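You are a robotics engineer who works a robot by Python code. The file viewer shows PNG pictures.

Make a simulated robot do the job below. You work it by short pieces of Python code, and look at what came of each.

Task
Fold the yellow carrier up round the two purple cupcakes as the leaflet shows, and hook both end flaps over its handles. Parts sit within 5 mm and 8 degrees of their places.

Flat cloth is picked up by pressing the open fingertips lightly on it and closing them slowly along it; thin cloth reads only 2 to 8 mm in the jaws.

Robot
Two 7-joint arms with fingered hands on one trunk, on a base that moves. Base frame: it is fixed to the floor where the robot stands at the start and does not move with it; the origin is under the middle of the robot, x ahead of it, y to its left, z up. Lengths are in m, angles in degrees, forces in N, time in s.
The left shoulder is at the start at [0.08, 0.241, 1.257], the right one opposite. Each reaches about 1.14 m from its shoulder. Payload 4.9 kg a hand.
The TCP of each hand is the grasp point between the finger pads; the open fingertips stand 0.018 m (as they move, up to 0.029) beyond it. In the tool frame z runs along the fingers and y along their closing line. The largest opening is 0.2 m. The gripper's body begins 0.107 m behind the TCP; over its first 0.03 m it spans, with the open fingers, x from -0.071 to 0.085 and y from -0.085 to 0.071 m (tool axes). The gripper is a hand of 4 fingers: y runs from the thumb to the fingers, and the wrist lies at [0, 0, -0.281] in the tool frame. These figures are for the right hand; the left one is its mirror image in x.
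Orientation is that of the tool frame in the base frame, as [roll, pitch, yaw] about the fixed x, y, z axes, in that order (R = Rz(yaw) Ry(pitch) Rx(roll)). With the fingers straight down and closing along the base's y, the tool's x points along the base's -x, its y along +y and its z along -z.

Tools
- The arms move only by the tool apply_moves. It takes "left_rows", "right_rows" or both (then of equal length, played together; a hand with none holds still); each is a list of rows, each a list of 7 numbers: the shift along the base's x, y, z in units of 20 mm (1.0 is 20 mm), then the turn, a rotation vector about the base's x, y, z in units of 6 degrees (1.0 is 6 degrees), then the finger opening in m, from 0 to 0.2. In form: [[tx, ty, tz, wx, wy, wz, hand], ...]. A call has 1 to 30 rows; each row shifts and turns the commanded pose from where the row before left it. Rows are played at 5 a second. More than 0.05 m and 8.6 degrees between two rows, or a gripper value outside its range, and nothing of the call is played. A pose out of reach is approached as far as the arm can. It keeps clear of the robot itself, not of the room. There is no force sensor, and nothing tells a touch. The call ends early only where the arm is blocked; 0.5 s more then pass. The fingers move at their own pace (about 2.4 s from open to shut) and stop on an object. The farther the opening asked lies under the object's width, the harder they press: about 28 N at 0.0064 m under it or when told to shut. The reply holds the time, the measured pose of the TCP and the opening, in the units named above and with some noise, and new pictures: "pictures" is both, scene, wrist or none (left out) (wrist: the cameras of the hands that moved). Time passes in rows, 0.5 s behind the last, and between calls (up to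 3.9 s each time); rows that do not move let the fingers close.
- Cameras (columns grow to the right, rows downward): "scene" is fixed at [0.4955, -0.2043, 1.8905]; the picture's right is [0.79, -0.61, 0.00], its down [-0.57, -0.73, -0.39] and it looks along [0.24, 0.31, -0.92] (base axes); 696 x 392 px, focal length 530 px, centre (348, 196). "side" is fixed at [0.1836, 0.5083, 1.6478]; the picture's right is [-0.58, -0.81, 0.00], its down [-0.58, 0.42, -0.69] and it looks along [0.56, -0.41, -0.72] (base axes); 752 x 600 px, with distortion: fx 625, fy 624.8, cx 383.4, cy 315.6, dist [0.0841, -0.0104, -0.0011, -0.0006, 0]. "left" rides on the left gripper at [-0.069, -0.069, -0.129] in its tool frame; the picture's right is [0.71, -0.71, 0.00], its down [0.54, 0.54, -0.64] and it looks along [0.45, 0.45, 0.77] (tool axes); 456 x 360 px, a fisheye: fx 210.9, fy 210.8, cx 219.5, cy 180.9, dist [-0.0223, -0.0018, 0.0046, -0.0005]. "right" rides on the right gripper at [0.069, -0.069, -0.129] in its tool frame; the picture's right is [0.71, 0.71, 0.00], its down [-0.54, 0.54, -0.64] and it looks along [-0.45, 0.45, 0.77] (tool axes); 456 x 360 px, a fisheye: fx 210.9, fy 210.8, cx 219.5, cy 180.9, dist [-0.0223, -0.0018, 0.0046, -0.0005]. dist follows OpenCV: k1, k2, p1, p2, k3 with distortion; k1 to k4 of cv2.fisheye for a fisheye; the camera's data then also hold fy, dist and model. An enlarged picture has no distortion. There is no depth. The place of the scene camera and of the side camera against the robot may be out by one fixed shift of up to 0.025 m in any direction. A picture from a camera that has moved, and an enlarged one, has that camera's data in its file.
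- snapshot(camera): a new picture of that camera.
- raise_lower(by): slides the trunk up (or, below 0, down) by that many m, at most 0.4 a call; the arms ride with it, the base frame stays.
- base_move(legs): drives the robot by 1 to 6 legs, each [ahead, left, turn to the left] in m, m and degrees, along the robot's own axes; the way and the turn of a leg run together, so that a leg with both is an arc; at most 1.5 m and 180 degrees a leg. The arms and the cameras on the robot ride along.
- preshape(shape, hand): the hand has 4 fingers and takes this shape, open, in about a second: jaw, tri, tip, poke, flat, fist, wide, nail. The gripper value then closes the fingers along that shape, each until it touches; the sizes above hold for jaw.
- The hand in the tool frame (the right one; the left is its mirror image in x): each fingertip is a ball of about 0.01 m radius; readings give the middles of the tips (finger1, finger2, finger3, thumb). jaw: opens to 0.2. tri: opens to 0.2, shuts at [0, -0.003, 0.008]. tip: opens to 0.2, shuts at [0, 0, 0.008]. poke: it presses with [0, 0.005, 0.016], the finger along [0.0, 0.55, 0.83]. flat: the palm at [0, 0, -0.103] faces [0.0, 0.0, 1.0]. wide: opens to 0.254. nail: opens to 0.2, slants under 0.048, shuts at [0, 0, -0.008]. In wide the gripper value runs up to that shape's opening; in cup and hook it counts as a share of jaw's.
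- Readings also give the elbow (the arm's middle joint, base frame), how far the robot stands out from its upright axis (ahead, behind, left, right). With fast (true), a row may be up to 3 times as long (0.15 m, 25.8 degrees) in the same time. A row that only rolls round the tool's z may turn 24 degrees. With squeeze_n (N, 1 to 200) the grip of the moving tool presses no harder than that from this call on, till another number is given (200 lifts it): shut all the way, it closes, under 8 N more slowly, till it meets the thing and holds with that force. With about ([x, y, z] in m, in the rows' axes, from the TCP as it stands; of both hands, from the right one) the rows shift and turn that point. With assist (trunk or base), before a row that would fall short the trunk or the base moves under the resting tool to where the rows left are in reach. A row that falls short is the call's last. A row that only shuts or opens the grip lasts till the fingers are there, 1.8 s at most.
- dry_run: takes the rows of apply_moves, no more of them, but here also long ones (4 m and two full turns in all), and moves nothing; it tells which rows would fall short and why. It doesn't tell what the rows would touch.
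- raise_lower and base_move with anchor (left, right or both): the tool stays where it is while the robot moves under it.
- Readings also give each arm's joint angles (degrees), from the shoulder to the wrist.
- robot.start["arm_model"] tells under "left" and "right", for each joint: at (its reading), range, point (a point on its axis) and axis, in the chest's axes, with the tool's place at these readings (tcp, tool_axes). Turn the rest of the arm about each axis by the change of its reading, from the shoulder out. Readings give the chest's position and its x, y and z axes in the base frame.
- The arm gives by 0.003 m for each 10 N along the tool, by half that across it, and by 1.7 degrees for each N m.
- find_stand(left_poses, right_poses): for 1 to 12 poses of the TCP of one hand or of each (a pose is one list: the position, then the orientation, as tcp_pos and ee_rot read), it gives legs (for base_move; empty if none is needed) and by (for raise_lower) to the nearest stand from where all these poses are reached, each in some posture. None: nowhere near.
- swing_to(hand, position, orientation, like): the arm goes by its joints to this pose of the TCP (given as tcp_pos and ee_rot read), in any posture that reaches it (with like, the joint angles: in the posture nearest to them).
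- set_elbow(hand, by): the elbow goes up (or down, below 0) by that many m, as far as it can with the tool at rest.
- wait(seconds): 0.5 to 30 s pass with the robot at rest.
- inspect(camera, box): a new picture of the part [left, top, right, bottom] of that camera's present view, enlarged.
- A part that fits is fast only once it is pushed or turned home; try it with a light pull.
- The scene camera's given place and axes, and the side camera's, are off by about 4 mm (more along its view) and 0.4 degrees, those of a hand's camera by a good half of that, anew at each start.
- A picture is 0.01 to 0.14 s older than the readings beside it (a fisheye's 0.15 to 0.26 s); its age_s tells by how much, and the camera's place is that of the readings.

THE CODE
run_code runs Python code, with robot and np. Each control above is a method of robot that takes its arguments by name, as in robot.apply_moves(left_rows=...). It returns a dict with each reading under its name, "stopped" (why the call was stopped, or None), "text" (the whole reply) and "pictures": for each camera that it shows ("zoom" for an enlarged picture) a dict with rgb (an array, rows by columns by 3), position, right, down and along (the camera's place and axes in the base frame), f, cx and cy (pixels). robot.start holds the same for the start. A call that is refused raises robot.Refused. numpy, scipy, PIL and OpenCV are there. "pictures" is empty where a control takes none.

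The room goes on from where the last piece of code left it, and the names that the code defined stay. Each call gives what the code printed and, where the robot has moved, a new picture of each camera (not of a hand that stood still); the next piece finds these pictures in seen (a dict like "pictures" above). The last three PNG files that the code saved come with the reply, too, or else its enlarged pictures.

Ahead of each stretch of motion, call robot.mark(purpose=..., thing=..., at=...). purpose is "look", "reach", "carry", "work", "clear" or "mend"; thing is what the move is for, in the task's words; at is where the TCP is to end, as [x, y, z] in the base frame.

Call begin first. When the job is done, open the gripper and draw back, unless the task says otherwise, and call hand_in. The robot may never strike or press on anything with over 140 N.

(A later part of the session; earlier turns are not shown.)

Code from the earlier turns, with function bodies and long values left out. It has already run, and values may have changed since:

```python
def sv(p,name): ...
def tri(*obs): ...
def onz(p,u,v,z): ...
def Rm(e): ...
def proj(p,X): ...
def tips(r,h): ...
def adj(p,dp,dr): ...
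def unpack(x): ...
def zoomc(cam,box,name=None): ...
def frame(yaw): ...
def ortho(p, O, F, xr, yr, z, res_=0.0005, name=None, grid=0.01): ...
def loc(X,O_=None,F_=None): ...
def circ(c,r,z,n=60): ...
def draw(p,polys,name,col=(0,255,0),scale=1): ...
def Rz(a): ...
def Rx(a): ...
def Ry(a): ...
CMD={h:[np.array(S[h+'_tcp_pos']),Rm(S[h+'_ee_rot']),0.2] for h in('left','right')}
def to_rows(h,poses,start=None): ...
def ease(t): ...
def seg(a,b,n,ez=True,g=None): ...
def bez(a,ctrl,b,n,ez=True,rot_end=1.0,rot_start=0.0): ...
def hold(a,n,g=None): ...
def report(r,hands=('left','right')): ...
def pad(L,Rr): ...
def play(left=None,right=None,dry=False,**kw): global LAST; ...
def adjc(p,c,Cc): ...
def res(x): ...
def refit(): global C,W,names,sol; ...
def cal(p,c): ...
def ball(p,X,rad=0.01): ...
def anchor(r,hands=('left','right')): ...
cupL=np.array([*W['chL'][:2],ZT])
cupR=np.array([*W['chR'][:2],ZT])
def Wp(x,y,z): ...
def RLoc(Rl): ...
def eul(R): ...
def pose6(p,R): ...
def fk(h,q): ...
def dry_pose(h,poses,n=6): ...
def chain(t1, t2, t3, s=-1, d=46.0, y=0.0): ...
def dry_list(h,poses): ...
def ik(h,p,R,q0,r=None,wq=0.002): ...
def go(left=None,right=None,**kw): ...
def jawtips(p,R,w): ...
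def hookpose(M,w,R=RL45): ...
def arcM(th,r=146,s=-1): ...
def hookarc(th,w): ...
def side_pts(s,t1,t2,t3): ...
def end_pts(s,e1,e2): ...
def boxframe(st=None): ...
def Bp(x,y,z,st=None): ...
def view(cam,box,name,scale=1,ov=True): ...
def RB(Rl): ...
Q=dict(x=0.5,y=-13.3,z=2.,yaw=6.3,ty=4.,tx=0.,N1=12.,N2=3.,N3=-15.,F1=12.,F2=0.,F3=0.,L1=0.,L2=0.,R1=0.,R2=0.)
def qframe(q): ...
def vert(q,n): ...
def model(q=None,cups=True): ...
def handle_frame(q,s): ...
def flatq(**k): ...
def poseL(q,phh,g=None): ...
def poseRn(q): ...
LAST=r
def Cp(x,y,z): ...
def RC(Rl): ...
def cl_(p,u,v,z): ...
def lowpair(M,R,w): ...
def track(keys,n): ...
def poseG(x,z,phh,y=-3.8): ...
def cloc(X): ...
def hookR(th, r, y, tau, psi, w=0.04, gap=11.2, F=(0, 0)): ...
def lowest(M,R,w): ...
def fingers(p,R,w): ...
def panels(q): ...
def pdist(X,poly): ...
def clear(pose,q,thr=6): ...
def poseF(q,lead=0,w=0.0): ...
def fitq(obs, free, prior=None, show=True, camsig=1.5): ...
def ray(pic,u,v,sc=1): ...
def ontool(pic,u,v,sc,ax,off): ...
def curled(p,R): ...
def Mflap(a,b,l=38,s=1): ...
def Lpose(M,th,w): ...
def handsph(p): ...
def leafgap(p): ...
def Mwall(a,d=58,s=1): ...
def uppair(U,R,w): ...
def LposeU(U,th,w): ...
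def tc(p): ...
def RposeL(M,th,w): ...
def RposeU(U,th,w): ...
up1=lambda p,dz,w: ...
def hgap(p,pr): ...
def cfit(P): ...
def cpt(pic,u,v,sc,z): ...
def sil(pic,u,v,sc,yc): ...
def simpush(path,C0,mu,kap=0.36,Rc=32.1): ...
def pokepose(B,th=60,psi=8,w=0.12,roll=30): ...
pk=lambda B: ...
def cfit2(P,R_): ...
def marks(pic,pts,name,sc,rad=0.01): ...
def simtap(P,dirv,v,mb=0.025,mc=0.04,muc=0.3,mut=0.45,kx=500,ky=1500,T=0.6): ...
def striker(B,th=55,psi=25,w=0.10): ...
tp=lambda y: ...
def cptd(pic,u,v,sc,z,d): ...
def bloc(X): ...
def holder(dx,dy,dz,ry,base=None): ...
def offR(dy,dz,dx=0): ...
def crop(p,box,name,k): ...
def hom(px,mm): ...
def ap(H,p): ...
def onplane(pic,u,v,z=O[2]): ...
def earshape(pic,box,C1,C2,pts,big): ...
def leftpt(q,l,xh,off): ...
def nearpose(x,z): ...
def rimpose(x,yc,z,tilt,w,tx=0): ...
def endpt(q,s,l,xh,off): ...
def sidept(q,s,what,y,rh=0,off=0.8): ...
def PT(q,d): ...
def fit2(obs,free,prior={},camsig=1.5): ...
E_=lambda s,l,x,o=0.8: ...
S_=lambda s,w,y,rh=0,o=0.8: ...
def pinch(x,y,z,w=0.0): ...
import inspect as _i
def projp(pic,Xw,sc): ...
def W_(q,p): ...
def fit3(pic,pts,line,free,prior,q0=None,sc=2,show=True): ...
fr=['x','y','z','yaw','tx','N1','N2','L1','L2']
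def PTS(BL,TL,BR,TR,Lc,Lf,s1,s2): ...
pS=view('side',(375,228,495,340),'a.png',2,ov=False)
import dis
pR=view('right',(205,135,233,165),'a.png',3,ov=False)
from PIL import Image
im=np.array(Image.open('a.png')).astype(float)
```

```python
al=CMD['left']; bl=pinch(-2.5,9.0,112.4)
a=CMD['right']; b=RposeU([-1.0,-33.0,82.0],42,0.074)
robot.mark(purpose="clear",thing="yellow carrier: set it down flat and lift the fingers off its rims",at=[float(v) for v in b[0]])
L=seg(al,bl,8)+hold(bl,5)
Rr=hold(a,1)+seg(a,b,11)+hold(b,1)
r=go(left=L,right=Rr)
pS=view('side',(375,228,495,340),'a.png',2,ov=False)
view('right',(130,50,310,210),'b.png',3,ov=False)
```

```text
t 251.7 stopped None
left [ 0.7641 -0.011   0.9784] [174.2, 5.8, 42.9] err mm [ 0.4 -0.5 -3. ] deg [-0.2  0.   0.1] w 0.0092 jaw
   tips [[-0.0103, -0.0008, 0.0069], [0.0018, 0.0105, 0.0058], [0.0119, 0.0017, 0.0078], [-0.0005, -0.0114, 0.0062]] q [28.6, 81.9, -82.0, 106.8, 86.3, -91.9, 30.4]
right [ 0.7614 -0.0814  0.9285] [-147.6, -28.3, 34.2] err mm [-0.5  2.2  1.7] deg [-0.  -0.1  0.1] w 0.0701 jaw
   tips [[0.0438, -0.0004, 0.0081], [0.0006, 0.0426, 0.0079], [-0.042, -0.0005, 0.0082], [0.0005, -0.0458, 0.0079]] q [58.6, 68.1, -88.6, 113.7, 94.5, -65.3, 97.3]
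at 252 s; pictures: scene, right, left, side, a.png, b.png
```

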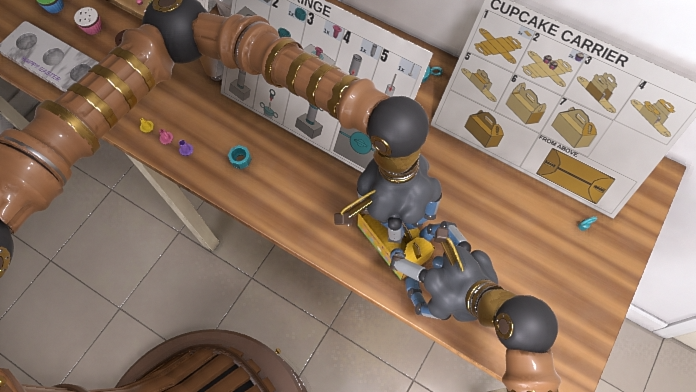

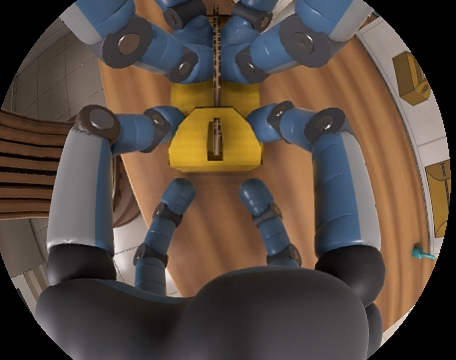

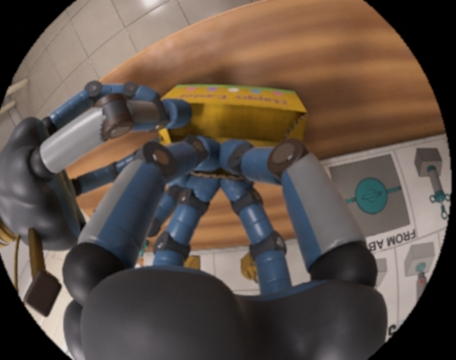

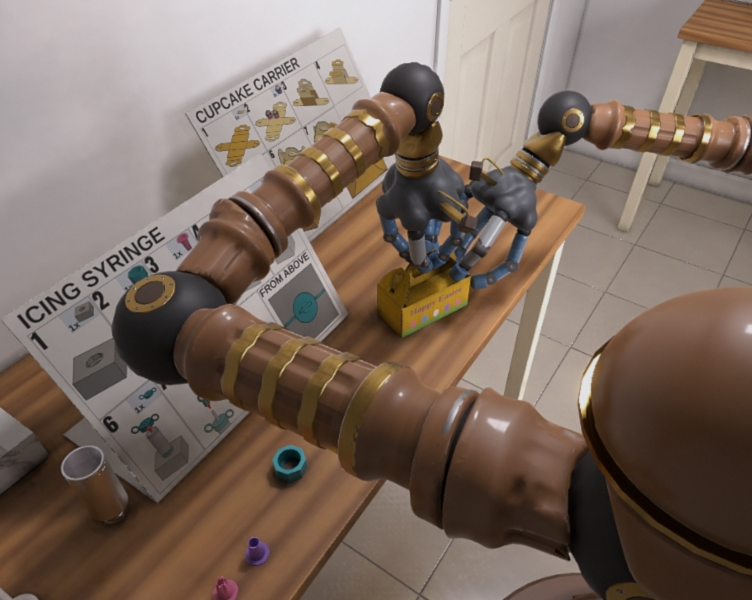

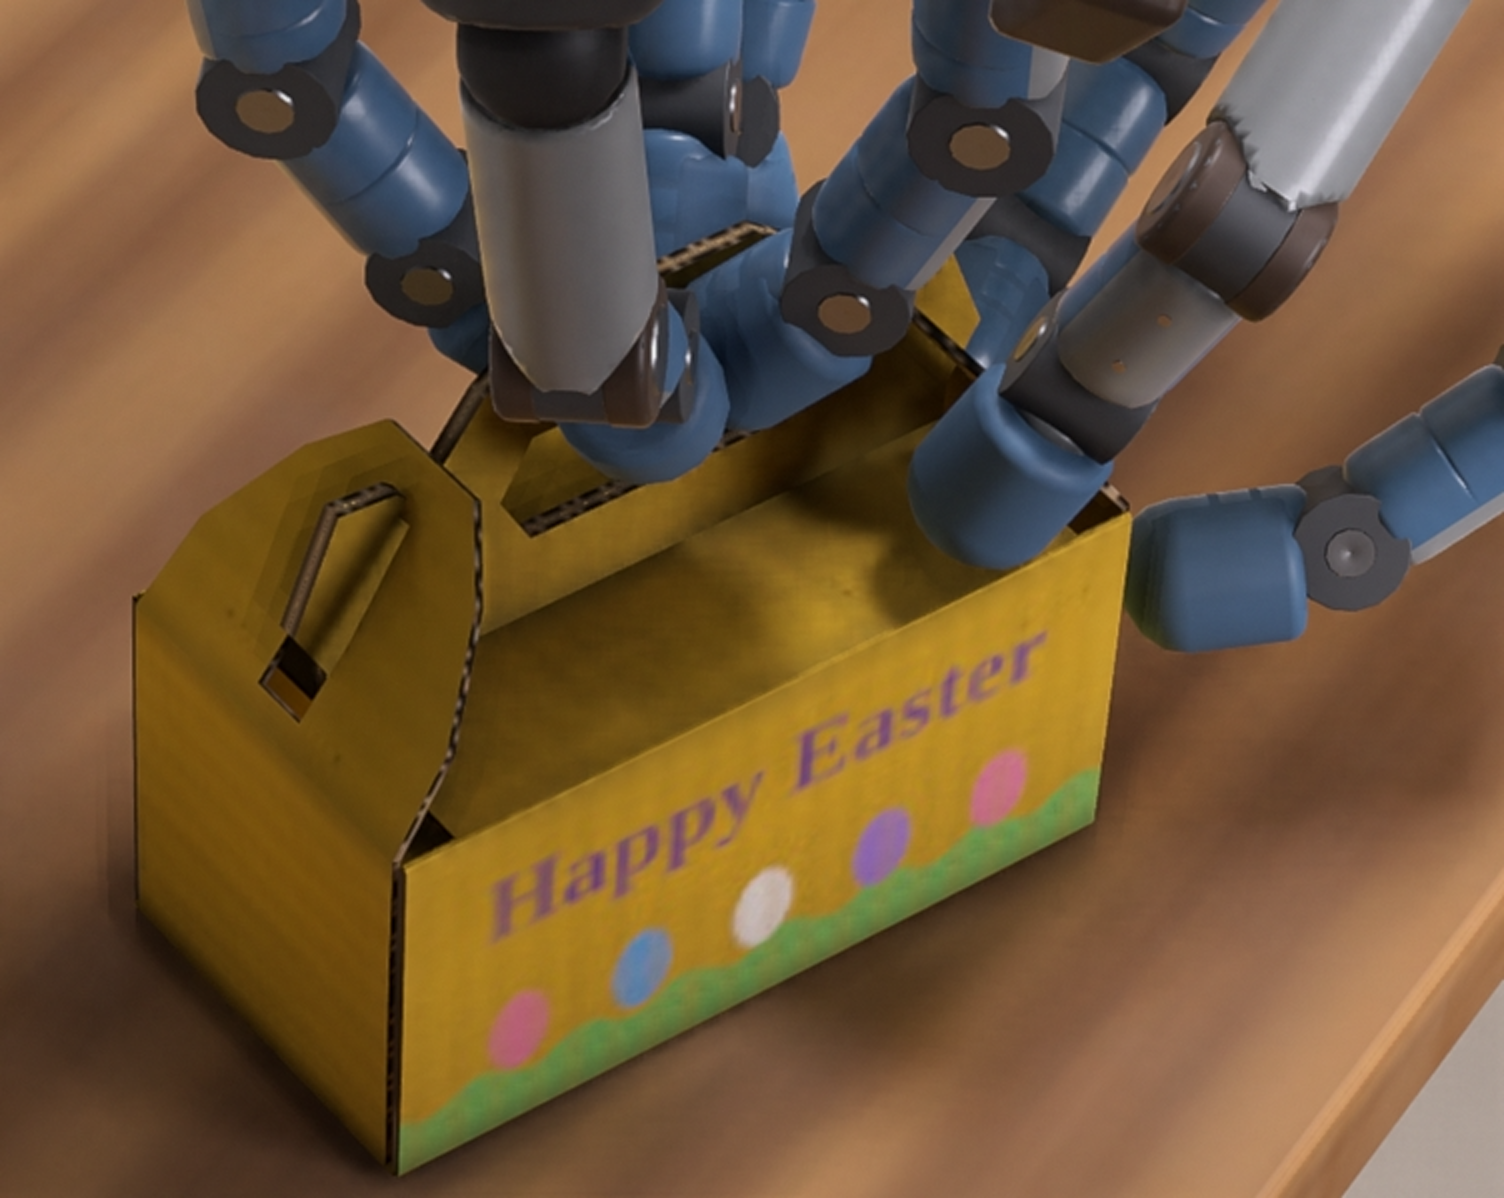

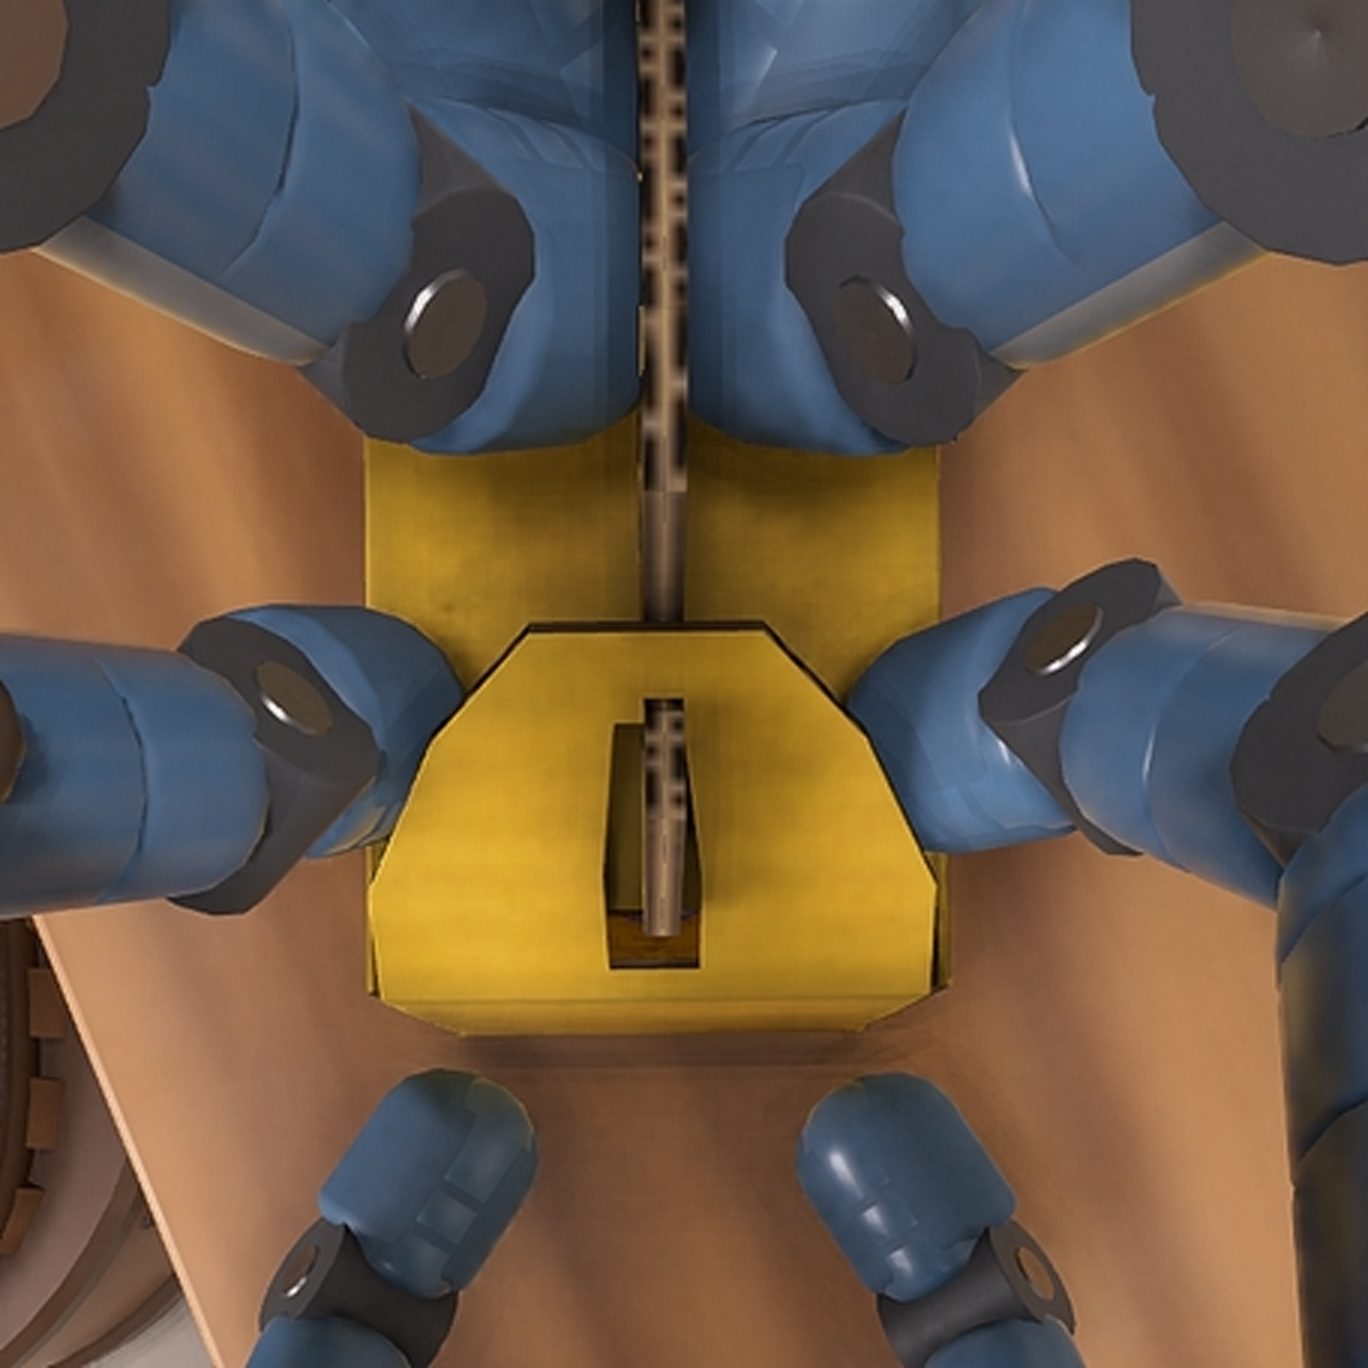

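```python
q5=fit3(pS,PTS((399,1176),(405,869),(1094,822),(1130,514),(394,871),(137,612),(299,722),(260,682)),[(483,635),(930,428)],fr,{'L2':(40,5)})
pR=view('right',(130,50,310,210),'c0.png',3,ov=False)
for nm,u,v,z in [('foot near',461,1034,-1.5),('foot far',858,1031,-1.5),('rim near end',367,995,66.5),('rim far end',950,988,66.5),('barb',664,699,102),('flap tip n',529,631,106),('flap tip f',768,629,106),('handle corner',664,491,114)]:
    print(nm,np.round(cpt(pR,u,v,3,z),1))
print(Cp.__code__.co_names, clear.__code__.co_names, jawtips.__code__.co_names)
Qn=dict(Q); Qn.update(N1=90.5,N2=90.5,N3=91,F1=89.5,F2=91.5,F3=91,L1=89.5,L2=39.5,R1=90,R2=39)
o0,F0_=qframe(Q)
for dx,dy in [(0,0),(1,0),(0,1)]:
    q=dict(Q); q['x']+=dx; q['y']+=dy
    print(dx,dy,np.round(cloc(qframe(q)[0]),2))
```

```text
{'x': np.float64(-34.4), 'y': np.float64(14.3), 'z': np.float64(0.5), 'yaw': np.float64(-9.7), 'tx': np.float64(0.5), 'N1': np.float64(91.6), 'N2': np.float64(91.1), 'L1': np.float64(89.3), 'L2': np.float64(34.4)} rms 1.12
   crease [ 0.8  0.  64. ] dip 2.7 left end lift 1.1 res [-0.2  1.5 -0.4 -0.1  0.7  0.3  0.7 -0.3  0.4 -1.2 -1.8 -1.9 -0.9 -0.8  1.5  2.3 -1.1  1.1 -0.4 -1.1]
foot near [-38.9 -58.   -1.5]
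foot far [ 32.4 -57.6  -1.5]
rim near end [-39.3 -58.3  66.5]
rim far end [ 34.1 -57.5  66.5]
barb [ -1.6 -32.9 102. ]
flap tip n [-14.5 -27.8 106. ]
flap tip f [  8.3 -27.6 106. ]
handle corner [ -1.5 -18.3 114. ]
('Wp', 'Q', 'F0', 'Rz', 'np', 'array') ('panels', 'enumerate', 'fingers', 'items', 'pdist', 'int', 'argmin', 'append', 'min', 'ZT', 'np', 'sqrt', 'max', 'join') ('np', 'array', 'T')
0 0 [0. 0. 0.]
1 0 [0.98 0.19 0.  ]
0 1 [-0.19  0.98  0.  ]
at 252 s; pictures: c0.png
```

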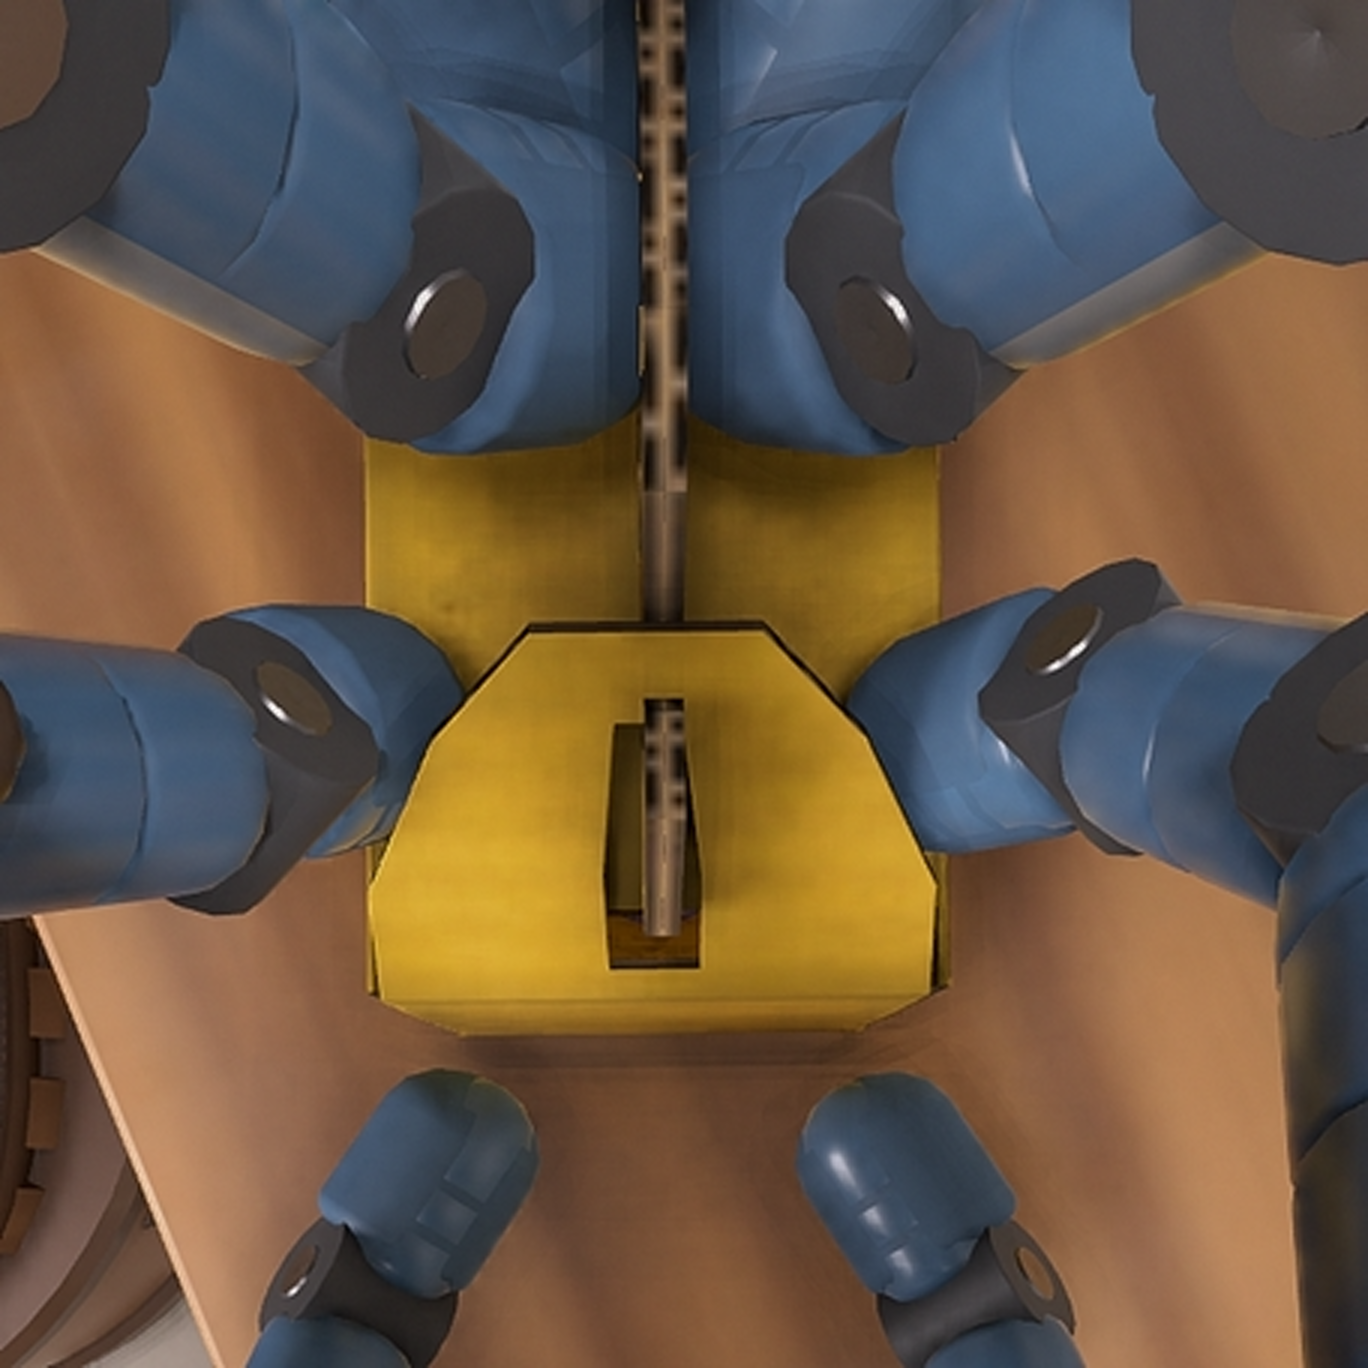

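```python
Qn['x']=Q['x']+0.98*(-3.0)+0.19*12.0; Qn['y']=Q['y']-0.19*(-3.0)+0.98*12.0; Qn['yaw']=Q['yaw']+0.6
print(np.round(cloc(qframe(Qn)[0]),1))
Qold=dict(Q); Q.update(Qn)
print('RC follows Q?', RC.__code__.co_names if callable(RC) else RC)
print('left cmd',np.round(cloc(CMD['left'][0]),1),'right cmd',np.round(cloc(CMD['right'][0]),1))
from matplotlib.path import Path as MP
```

```text
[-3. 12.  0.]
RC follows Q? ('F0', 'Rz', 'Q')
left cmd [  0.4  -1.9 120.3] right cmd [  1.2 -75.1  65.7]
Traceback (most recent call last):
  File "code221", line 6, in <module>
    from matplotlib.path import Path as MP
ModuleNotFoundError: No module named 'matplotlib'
at 252 s; pictures: none, as the robot has not moved
```

```python
def inpoly(P2,pts):
    x,y=pts[:,0],pts[:,1]; ins=np.zeros(len(pts),bool)
    for i in range(len(P2)-1):
        (x1,y1),(x2,y2)=P2[i],P2[i+1]
        if y1==y2: continue
        ins^=((y1>y)!=(y2>y))&(x<(x2-x1)*(y-y1)/(y2-y1)+x1)
    return ins
def mkpan(outer,hole=None):
    o=np.array(outer,float); c=o[:-1].mean(0); U,S,Vt=np.linalg.svd(o-c)
    return (c,Vt,(o-c)@Vt[:2].T,None if hole is None else (np.array(hole,float)-c)@Vt[:2].T)
PAN=[]
for s in (-1,1):
    sp=side_pts(s,90,90,90); PAN+=[mkpan(sp[0]),mkpan(sp[1]),mkpan(sp[2],sp[3])]
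    ep=end_pts(s,90,38.5); PAN+=[mkpan(ep[0]),mkpan(ep[1],ep[2])]
def visible(cam,P):
    vis=np.ones(len(P),bool)
    for c,Vt,o,h in PAN:
        n=Vt[2]
        for off in (-0.9,0.9):
            d0=(P-c)@n-off; d1=(cam-c)@n-off
            t=d0/(d0-d1+1e-9); cr=(t>0)&(t<1)
            X=P+(cam-P)*t[:,None]; X2=(X-c)@Vt[:2].T
            b=inpoly(o,X2)
            if h is not None: b&=~inpoly(h,X2)
            vis&=~(cr&b)
    return vis
ang=np.arange(0,360,2.)
def rim(cx,cy): return np.stack([cx+25*np.cos(np.radians(ang)),cy+25*np.sin(np.radians(ang)),28+0*ang],1)
def runs(v):
    a=ang[v]; 
    if not len(a): return []
    out=[[a[0],a[0]]]
    for t in a[1:]:
        if t-out[-1][1]<=2: out[-1][1]=t
        else: out.append([t,t])
    return [(int(p),int(q)) for p,q in out]
RL=rim(-2.5,29.8)
res=[]
for x in range(-200,1,20):
    for y in range(60,260,15):
        v=visible(np.array([x,y,290.]),RL)
        if v.sum()>3: res.append((v.sum(),x,y,runs(v)))
for r_ in sorted(res,reverse=True)[:45]: print(r_)
```

```text
(np.int64(34), -80, 165, [(32, 44), (152, 204)])
(np.int64(34), -80, 150, [(40, 48), (52, 54), (152, 204)])
(np.int64(34), -80, 135, [(46, 48), (52, 60), (152, 204)])
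(np.int64(31), -80, 180, [(26, 34), (56, 58), (158, 204)])
(np.int64(29), -80, 120, [(52, 56), (154, 204)])
(np.int64(27), -80, 195, [(20, 28), (46, 48), (166, 204)])
(np.int64(25), -80, 105, [(154, 202)])
(np.int64(25), -80, 90, [(154, 202)])
(np.int64(25), -80, 75, [(154, 202)])
(np.int64(24), -80, 210, [(14, 20), (38, 40), (172, 206)])
(np.int64(24), -80, 60, [(156, 202)])
(np.int64(20), -80, 225, [(8, 12), (30, 32), (178, 206)])
(np.int64(18), 0, 105, [(70, 98), (274, 278)])
(np.int64(17), -20, 120, [(58, 90)])
(np.int64(15), 0, 120, [(70, 98)])
(np.int64(14), -80, 240, [(24, 26), (184, 206)])
(np.int64(14), -100, 150, [(38, 48), (146, 150), (210, 218)])
(np.int64(13), -100, 135, [(40, 40), (134, 134), (140, 150), (210, 218)])
(np.int64(12), -80, 255, [(16, 20), (190, 206)])
(np.int64(12), -100, 165, [(32, 44), (210, 218)])
(np.int64(11), -40, 135, [(46, 66)])
(np.int64(11), -40, 120, [(56, 56), (60, 66), (70, 80)])
(np.int64(11), -100, 255, [(0, 0), (16, 20), (210, 220), (358, 358)])
(np.int64(11), -100, 240, [(2, 6), (24, 26), (210, 220)])
(np.int64(11), -100, 210, [(14, 20), (38, 40), (210, 218)])
(np.int64(11), -100, 195, [(20, 28), (48, 48), (210, 218)])
(np.int64(10), -20, 105, [(68, 70), (74, 88)])
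(np.int64(10), -60, 135, [(46, 58), (62, 66)])
(np.int64(10), -100, 225, [(8, 14), (32, 32), (210, 218)])
(np.int64(10), -100, 180, [(26, 28), (32, 34), (58, 58), (210, 218)])
(np.int64(10), -100, 120, [(140, 150), (210, 216)])
(np.int64(10), -100, 105, [(140, 150), (210, 216)])
(np.int64(10), -100, 90, [(140, 150), (210, 216)])
(np.int64(10), -100, 75, [(140, 150), (210, 216)])
(np.int64(10), -100, 60, [(140, 150), (210, 216)])
(np.int64(10), -120, 120, [(122, 124), (128, 136), (224, 228)])
(np.int64(9), -120, 225, [(8, 14), (32, 32), (224, 230)])
(np.int64(9), -120, 180, [(26, 34), (58, 58), (224, 228)])
(np.int64(9), -140, 255, [(0, 0), (18, 20), (234, 238), (354, 358)])
(np.int64(9), -140, 240, [(0, 6), (24, 26), (234, 238)])
(np.int64(9), -140, 225, [(8, 14), (32, 32), (134, 134), (234, 238)])
(np.int64(8), -60, 165, [(32, 44), (70, 70)])
(np.int64(8), -60, 150, [(40, 54)])
(np.int64(8), -120, 210, [(14, 20), (40, 40), (224, 228)])
(np.int64(8), -120, 195, [(20, 22), (26, 28), (48, 48), (224, 228)])
at 252 s; pictures: none, as the robot has not moved
```

```python
for s in (-1,1):
    PAN.append(mkpan([[s*37.5,60,65.7],[0,60,65.7],[0,-60,65.7],[s*37.5,-60,65.7],[s*37.5,60,65.7]]))
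    PAN.append(mkpan([[s*36,70,-1],[s*36,70,67],[s*36,-70,67],[s*36,-70,-1],[s*36,70,-1]]))
res=[]
for z in (270,300,340):
  for x in range(-160,-40,10):
    for y in range(90,220,10):
        v=visible(np.array([x,y,float(z)]),RL)
        n1=v[(ang>15)&(ang<70)].sum(); n2=v[(ang>110)&(ang<170)].sum()
        if n1 and n2: res.append((int(min(n1,n2)),int(n1+n2),x,y,z,runs(v)))
for r_ in sorted(res,reverse=True)[:25]: print(r_)
RRm=rim(-0.7,-30.4)
res=[]
for z in (240,270,300):
  for x in range(-160,41,20):
    for y in range(-260,-80,15):
        v=visible(np.array([x,y,float(z)]),RRm)
        if v.sum()>5: res.append((int(v.sum()),x,y,z,runs(v)))
for r_ in sorted(res,reverse=True)[:25]: print(r_)
```

```text
(1, 8, -110, 170, 340, [(40, 52), (138, 138)])
(1, 6, -90, 140, 270, [(40, 48), (138, 138)])
(1, 2, -130, 210, 270, [(32, 32), (134, 134)])
(1, 2, -130, 200, 270, [(38, 38), (132, 132)])
(17, -40, -125, 300, [(276, 308)])
(16, 40, -110, 240, [(232, 262)])
(16, 20, -110, 270, [(246, 276)])
(16, 0, -95, 240, [(256, 286)])
(16, -20, -110, 300, [(266, 296)])
(16, -20, -110, 270, [(268, 298)])
(16, -40, -110, 240, [(280, 310)])
(15, 40, -125, 300, [(238, 266)])
(15, 20, -110, 300, [(248, 276)])
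(15, 0, -95, 270, [(256, 264), (268, 286)])
(15, 0, -110, 300, [(258, 286)])
(15, 0, -110, 270, [(258, 286)])
(14, 0, -95, 300, [(258, 284)])
(14, -80, -260, 270, [(14, 14), (166, 184), (352, 356)])
(14, -80, -260, 240, [(6, 10), (152, 166), (180, 184)])
(13, 40, -110, 270, [(240, 264)])
(13, 20, -95, 240, [(244, 246), (252, 254), (258, 274)])
(13, -20, -125, 300, [(266, 266), (274, 296)])
(13, -40, -110, 270, [(278, 298), (302, 304)])
(13, -60, -125, 300, [(284, 308)])
(13, -100, -200, 300, [(200, 210), (314, 316), (334, 342)])
(12, 20, -125, 300, [(248, 266), (274, 276)])
(12, 0, -125, 300, [(258, 266), (274, 286)])
(12, -20, -110, 240, [(278, 300)])
(12, -60, -125, 270, [(292, 314)])
at 252 s; pictures: none, as the robot has not moved
```

```python
print('side',runs(visible(cloc(np.array(pS['position'])),RL)))
a=CMD['right']
k1=RposeU([0.5,-45.5,87],42,0.112); k2=RposeU([0,-58,110],42,0.116); k3=RposeU([-12,-76,136],42,0.116); k4=RposeU([-55,-84,152],42,0.116)
R1=seg(a,k1,4,g=0.112)
R1=[[p[0],p[1],w] for p,w in zip(R1,[0.092,0.106,0.112,0.112])]
R2=track([k1,k2,k3,k4],11)
Rr=R1+R2
al=CMD['left']
l1=pinch(0.4,-3.0,113.0,0.05); l2=pinch(0.4,0,146,0.06); l3=pinch(1,55,160,0.07); l4=pinch(2,148,160,0.08)
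print(np.round(cloc(l1[0]),1),np.round(cloc(al[0]),1))
L=hold(al,6)+[[al[0],al[1],w] for w in (0.018,0.035,0.05)]+track([l1,l2,l3,l4],11)
Rr=Rr+hold(k4,len(L)-len(Rr))
for i,(p,q) in enumerate(zip(L,Rr)):
    print(i,np.round(cloc(p[0]),0),round(p[2],3),np.round(cloc(q[0]),0),round(q[2],3),'| R:',clear(q,Q),'| L:',clear(p,Q) if i>6 else '', '| gap',hgap(p,q))
def camof(p,h): return cloc(p[0]+p[1]@np.array([0.069 if h=='right' else -0.069,-0.069,-0.129]))
print(np.round(camof(l4,'left')),runs(visible(camof(l4,'left'),RL)))
print(np.round(camof(k4,'right')),runs(visible(camof(k4,'right'),RRm)))
```

```text
side []
Traceback (most recent call last):
  File "code224", line 6, in <module>
    R2=track([k1,k2,k3,k4],11)
  File "code49", line 7, in track
    keys=np.array(keys,float);d=np.r_[0,np.cumsum(np.abs(np.diff(keys,axis=0)).max(1))];d/=d[-1]
ValueError: setting an array element with a sequence. The requested array has an inhomogeneous shape after 2 dimensions. The detected shape was (4, 3) + inhomogeneous part.
at 252 s; pictures: none, as the robot has not moved
```

```python
from scipy.interpolate import PchipInterpolator
def spl(keys,n):
    keys=np.array(keys,float); d=np.r_[0,np.cumsum(np.linalg.norm(np.diff(keys[:,:3],axis=0),axis=1))]; d/=d[-1]
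    t=np.arange(1,n+1)/n; s=t*t*(3-2*t)
    return PchipInterpolator(d,keys,axis=0)(s)
a=CMD['right']
R1=[RposeU([1.5-0.25*i,-45.2,82+1.25*i],42,w) for i,w in zip((1,2,3,4),(0.086,0.098,0.108,0.112))]
R2=[RposeU(k[:3],42,k[3]) for k in spl([[0.5,-45.2,87,0.112],[0,-58,110,0.116],[-12,-76,136,0.116],[-55,-84,152,0.116]],13)]
Rr=R1+R2
al=CMD['left']
L=hold(al,6)+[[al[0],al[1],w] for w in (0.018,0.035,0.05)]+[pinch(*k) for k in spl([[0.4,-3.0,112.4,0.05],[0.4,0,146,0.06],[1,55,160,0.07],[2,148,160,0.08]],12)]
Rr=Rr+hold(Rr[-1],len(L)-len(Rr))
print('start R',np.round(cloc(a[0]),1),clear(a,Q))
for i,(p,q) in enumerate(zip(L,Rr)):
    print(i,np.round(cloc(p[0]),0),round(p[2],3),np.round(cloc(q[0]),0),round(q[2],3),'| R:',clear(q,Q),'| L:',clear(p,Q) if i>6 else '', '| gap',hgap(p,q))
def camof(p,h): return cloc(p[0]+p[1]@np.array([0.069 if h=='right' else -0.069,-0.069,-0.129]))
print(np.round(camof(L[-1],'left')),runs(visible(camof(L[-1],'left'),RL)))
print(np.round(camof(Rr[-1],'right')),runs(visible(camof(Rr[-1],'right'),RRm)))
play(left=L,right=Rr,dry=True)
```

```text
start R [  1.2 -75.1  65.7] finger z 29 body z 90 f0.0-Fwall 6, f0.0-Froof 6, f0.1-Rflap -0, f3.0-Nwall 6, f3.0-Nroof 6, f3.2-Rflap -2
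0 [  0.  -2. 120.] 0.0 [  1. -78.  64.] 0.086 | R: finger z 24 body z 89 f0.1-Rflap 3, f3.1-Rflap 0 | L:  | gap 23.363936859992187
1 [  0.  -2. 120.] 0.0 [  1. -82.  63.] 0.098 | R: finger z 20 body z 87 f0.0-Rflap 6, f3.0-Rflap 4 | L:  | gap 25.393367722615466
2 [  0.  -2. 120.] 0.0 [  1. -84.  61.] 0.108 | R: finger z 16 body z 86  | L:  | gap 27.085958073322395
3 [  0.  -2. 120.] 0.0 [  0. -85.  62.] 0.112 | R: finger z 16 body z 86  | L:  | gap 27.496893693898084
4 [  0.  -2. 120.] 0.0 [  0. -86.  63.] 0.112 | R: finger z 17 body z 88  | L:  | gap 27.29423212439169
5 [  0.  -2. 120.] 0.0 [  0. -89.  68.] 0.113 | R: finger z 21 body z 92  | L:  | gap 26.74531409864408
6 [  0.  -2. 120.] 0.018 [  0. -93.  74.] 0.115 | R: finger z 27 body z 99  | L:  | gap 21.889623303589396
7 [  0.  -2. 120.] 0.035 [  0. -98.  82.] 0.116 | R: finger z 35 body z 107  | L: finger z 101 body z 216  | gap 16.441982285957785
8 [  0.  -2. 120.] 0.05 [  -1. -104.   91.] 0.116 | R: finger z 44 body z 116  | L: finger z 100 body z 216  | gap 11.70994537637128
9 [  0.  -2. 125.] 0.051 [  -6. -111.  101.] 0.116 | R: finger z 54 body z 126  | L: finger z 104 body z 221  | gap 14.960793459232049
10 [  0.  -1. 137.] 0.054 [ -12. -117.  109.] 0.116 | R: finger z 62 body z 134  | L: finger z 117 body z 233  | gap 20.353769643325425
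11 [  0.   0. 151.] 0.059 [ -19. -120.  115.] 0.116 | R: finger z 68 body z 140  | L: finger z 130 body z 247  | gap 26.47375553069396
12 [  0.   8. 159.] 0.063 [ -28. -122.  120.] 0.116 | R: finger z 73 body z 144  | L: finger z 138 body z 255  | gap 37.17409134873191
13 [  1.  31. 166.] 0.067 [ -38. -124.  123.] 0.116 | R: finger z 76 body z 148  | L: finger z 144 body z 262  | gap 62.631035927142946
14 [  1.  57. 168.] 0.07 [ -47. -125.  125.] 0.116 | R: finger z 78 body z 149  | L: finger z 147 body z 264  | gap 89.50076707890756
15 [  1.  80. 168.] 0.073 [ -53. -125.  126.] 0.116 | R: finger z 78 body z 150  | L: finger z 146 body z 264  | gap 108.76077392860944
16 [  1. 101. 168.] 0.076 [ -55. -125.  126.] 0.116 | R: finger z 79 body z 150  | L: finger z 146 body z 264  | gap 128.26718560369488
17 [  2. 120. 168.] 0.078 [ -55. -125.  126.] 0.116 | R: finger z 79 body z 150  | L: finger z 146 body z 264  | gap 146.17588415579888
18 [  2. 135. 168.] 0.079 [ -55. -125.  126.] 0.116 | R: finger z 79 body z 150  | L: finger z 146 body z 264  | gap 160.65284304581598
19 [  2. 145. 168.] 0.08 [ -55. -125.  126.] 0.116 | R: finger z 79 body z 150  | L: finger z 146 body z 264  | gap 170.34478787550634
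20 [  2. 149. 168.] 0.08 [ -55. -125.  126.] 0.116 | R: finger z 79 body z 150  | L: finger z 146 body z 264  | gap 173.86402265312455
[-96. 166. 296.] [(34, 44)]
[ -55. -139.  287.] [(302, 318)]
left_rows 21 max step 0.0264 m 0.6 deg
right_rows 21 max step 0.0131 m 0.6 deg
every row is in reach
left fingertips at the last pose, as now bent (base frame): [[0.763, 0.132, 1.02], [0.78, 0.132, 1.021], [0.78, 0.146, 1.018], [0.763, 0.146, 1.019]]
right fingertips at the last pose, as now bent (base frame): [[0.735, -0.104, 1.003], [0.734, -0.149, 0.962], [0.674, -0.146, 0.962], [0.672, -0.1, 1.004]]
at 252 s; pictures: scene, side
```

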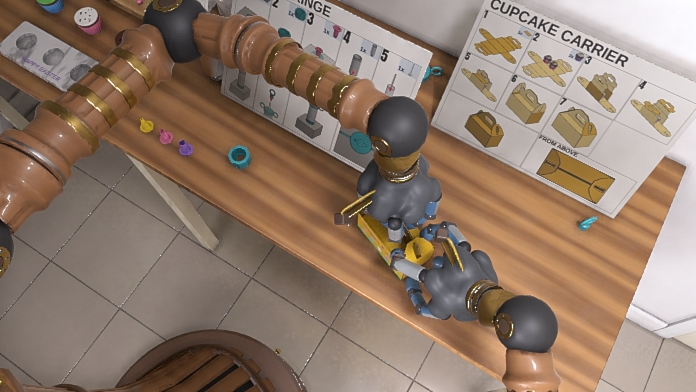

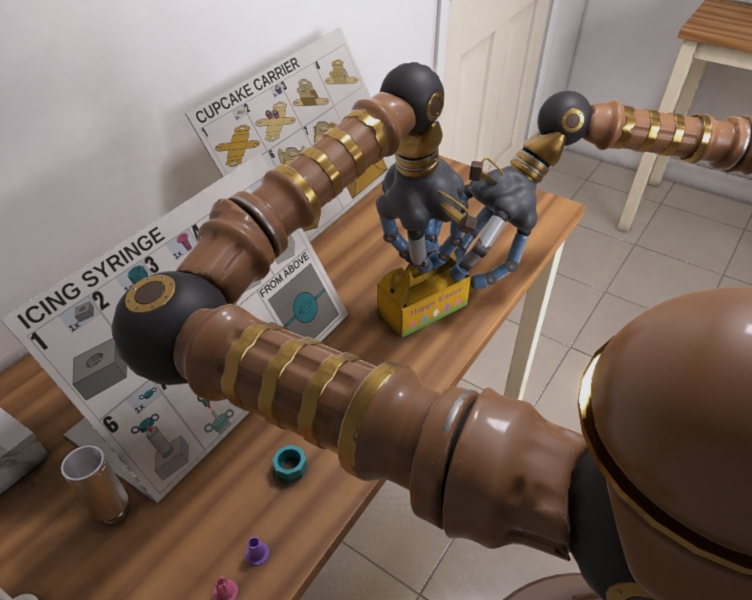

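```python
sS=robot.snapshot(camera='side')['pictures']['side']; sC=robot.snapshot(camera='scene')['pictures']['scene']
pz=view('side',(230,130,390,350),'c0.png',1,ov=False)
pz2=view('scene',(330,20,470,200),'c.png',1,ov=False)
a=CMD['right']
R1=[[a[0],a[1],0.088],[a[0],a[1],0.102],[a[0]+np.array([0,-0.0008,0.0]),a[1],0.112]]
U1=cloc(R1[-1][0])-cloc(RposeU([0,0,0],42,0.112)[0]); print(np.round(U1,1))
R2=[RposeU(k[:3],42,k[3]) for k in spl([[*U1,0.112],[0.5,-58,112,0.116],[-12,-80,136,0.116],[-55,-86,152,0.116]],13)]
Rr=R1+R2
L=hold(al,7)+[[al[0],al[1],w] for w in (0.018,0.035,0.05)]+[pinch(*k) for k in spl([[0.4,-3.0,112.4,0.05],[0.4,0,146,0.06],[-4,60,160,0.07],[-12,155,160,0.08]],12)]
Rr=Rr+hold(Rr[-1],len(L)-len(Rr))
for i,(p,q) in enumerate(zip(L,Rr)):
    if i<14: print(i,np.round(cloc(p[0]),0),round(p[2],3),np.round(cloc(q[0]),0),round(q[2],3),'| R:',clear(q,Q),'| L:',clear(p,Q) if i>6 else '', '| gap',round(hgap(p,q)))
print(np.round(camof(L[-1],'left')),runs(visible(camof(L[-1],'left'),RL)),L[-1][0])
print(np.round(camof(Rr[-1],'right')),runs(visible(camof(Rr[-1],'right'),RRm)))
```

```text
[  1.2 -35.8  91. ]
0 [  0.  -2. 120.] 0.0 [  1. -75.  66.] 0.088 | R: finger z 25 body z 90 f0.1-Rflap 5, f3.1-Rflap 3 | L:  | gap 20
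1 [  0.  -2. 120.] 0.0 [  1. -75.  66.] 0.102 | R: finger z 22 body z 90  | L:  | gap 19
2 [  0.  -2. 120.] 0.0 [  1. -76.  66.] 0.112 | R: finger z 20 body z 90  | L:  | gap 19
3 [  0.  -2. 120.] 0.0 [  1. -77.  67.] 0.112 | R: finger z 21 body z 92  | L:  | gap 20
4 [  0.  -2. 120.] 0.0 [  1. -82.  70.] 0.113 | R: finger z 24 body z 95  | L:  | gap 21
5 [  0.  -2. 120.] 0.0 [  1. -88.  75.] 0.115 | R: finger z 29 body z 100  | L:  | gap 22
6 [  0.  -2. 120.] 0.0 [  1. -95.  82.] 0.116 | R: finger z 35 body z 107  | L:  | gap 24
7 [  0.  -2. 120.] 0.018 [  -0. -104.   90.] 0.116 | R: finger z 43 body z 115  | L: finger z 102 body z 216 f0.0-Nhand 3, f0.0-Fhand 1, f1.0-Nhand 3, f1.0-Fhand 1, f2.0-Nhand 2, f2.0-Fhand 4, f3.0-Nhand 2, f3.0-Fhand 4 | gap 21
8 [  0.  -2. 120.] 0.035 [  -4. -113.  100.] 0.116 | R: finger z 53 body z 124  | L: finger z 101 body z 216  | gap 20
9 [  0.  -2. 120.] 0.05 [ -10. -120.  108.] 0.116 | R: finger z 61 body z 133  | L: finger z 100 body z 216  | gap 20
10 [  0.  -2. 125.] 0.051 [ -18. -123.  114.] 0.116 | R: finger z 67 body z 139  | L: finger z 105 body z 221  | gap 24
11 [  0.  -1. 138.] 0.055 [ -27. -125.  119.] 0.116 | R: finger z 72 body z 143  | L: finger z 117 body z 234  | gap 28
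12 [  0.   1. 152.] 0.059 [ -37. -126.  122.] 0.116 | R: finger z 75 body z 147  | L: finger z 131 body z 248  | gap 35
13 [ -0.   9. 160.] 0.063 [ -46. -127.  124.] 0.116 | R: finger z 77 body z 149  | L: finger z 139 body z 256  | gap 47
[-110.  173.  296.] [(30, 32), (36, 40)] [0.7566 0.1479 1.029 ]
[ -55. -141.  287.] [(302, 318)]
at 252 s; pictures: c0.png, c.png
```

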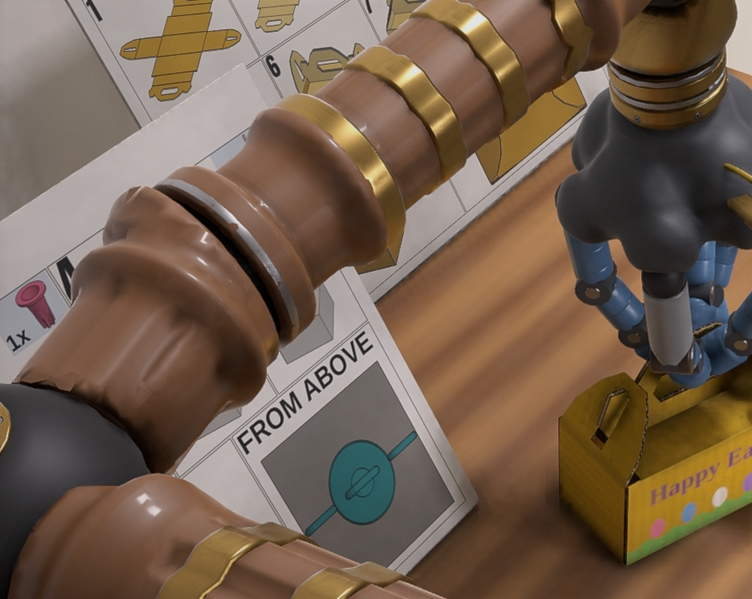

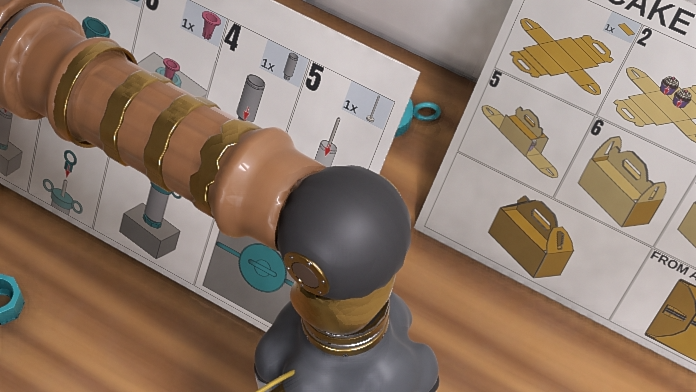

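```python
def rayp(pic,u,v):
    d=np.array(pic['along'])+np.array(pic['right'])*(u-pic['cx'])/pic['f']+np.array(pic['down'])*(v-pic['cy'])/pic['f']
    return np.array(pic['position']),d/np.linalg.norm(d)
def tri2(r1,r2):
    A=np.zeros((3,3));b=np.zeros(3)
    for o,d in (r1,r2):
        M=np.eye(3)-np.outer(d,d);A+=M;b+=M@o
    return np.linalg.solve(A,b)
o,d=rayp(pz,479,503); print('bottom corner',np.round(o+d*(0.8595-o[2])/d[2],3))
print('top corner',np.round(tri2(rayp(pz,243,63),rayp(pz2,420,71)),3))
```

```text
bottom corner [0.826 0.104 0.86 ]
top corner [0.966 0.156 1.125]
at 252 s; pictures: none, as the robot has not moved
```

```python
robot.mark(purpose="clear",thing="yellow carrier: let go of its handles and draw both hands back",at=[float(v) for v in L[-1][0]])
r=go(left=L,right=Rr)
pS=view('side',(370,228,490,342),'a.png',2,ov=False)
pC=view('scene',(340,190,450,290),'b.png',2,ov=False)
```

```text
t 257.8 stopped None
left [0.7577 0.1468 1.0259] [174.4, 5.7, 43.4] err mm [ 1.1 -1.1 -3.1] deg [0.  0.1 0. ] w 0.0788 jaw
   tips [[-0.05, -0.0001, 0.0081], [0.0002, 0.0499, 0.008], [0.0499, -0.0002, 0.0086], [0.0004, -0.0496, 0.0086]] q [46.5, 83.4, -77.2, 113.7, 92.4, -96.9, 20.4]
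right [ 0.7042 -0.1335  0.9885] [-147.5, -28.1, 34.6] err mm [0.2 0.2 1.7] deg [-0.1  0.1 -0.1] w 0.1145 jaw
   tips [[0.067, 0.0001, 0.0087], [-0.0006, 0.0676, 0.0075], [-0.0669, 0.0002, 0.0082], [-0.0006, -0.067, 0.0092]] q [67.7, 71.2, -84.9, 123.3, 100.7, -69.6, 98.8]
at 258 s; pictures: scene, right, left, side, a.png, b.png
```

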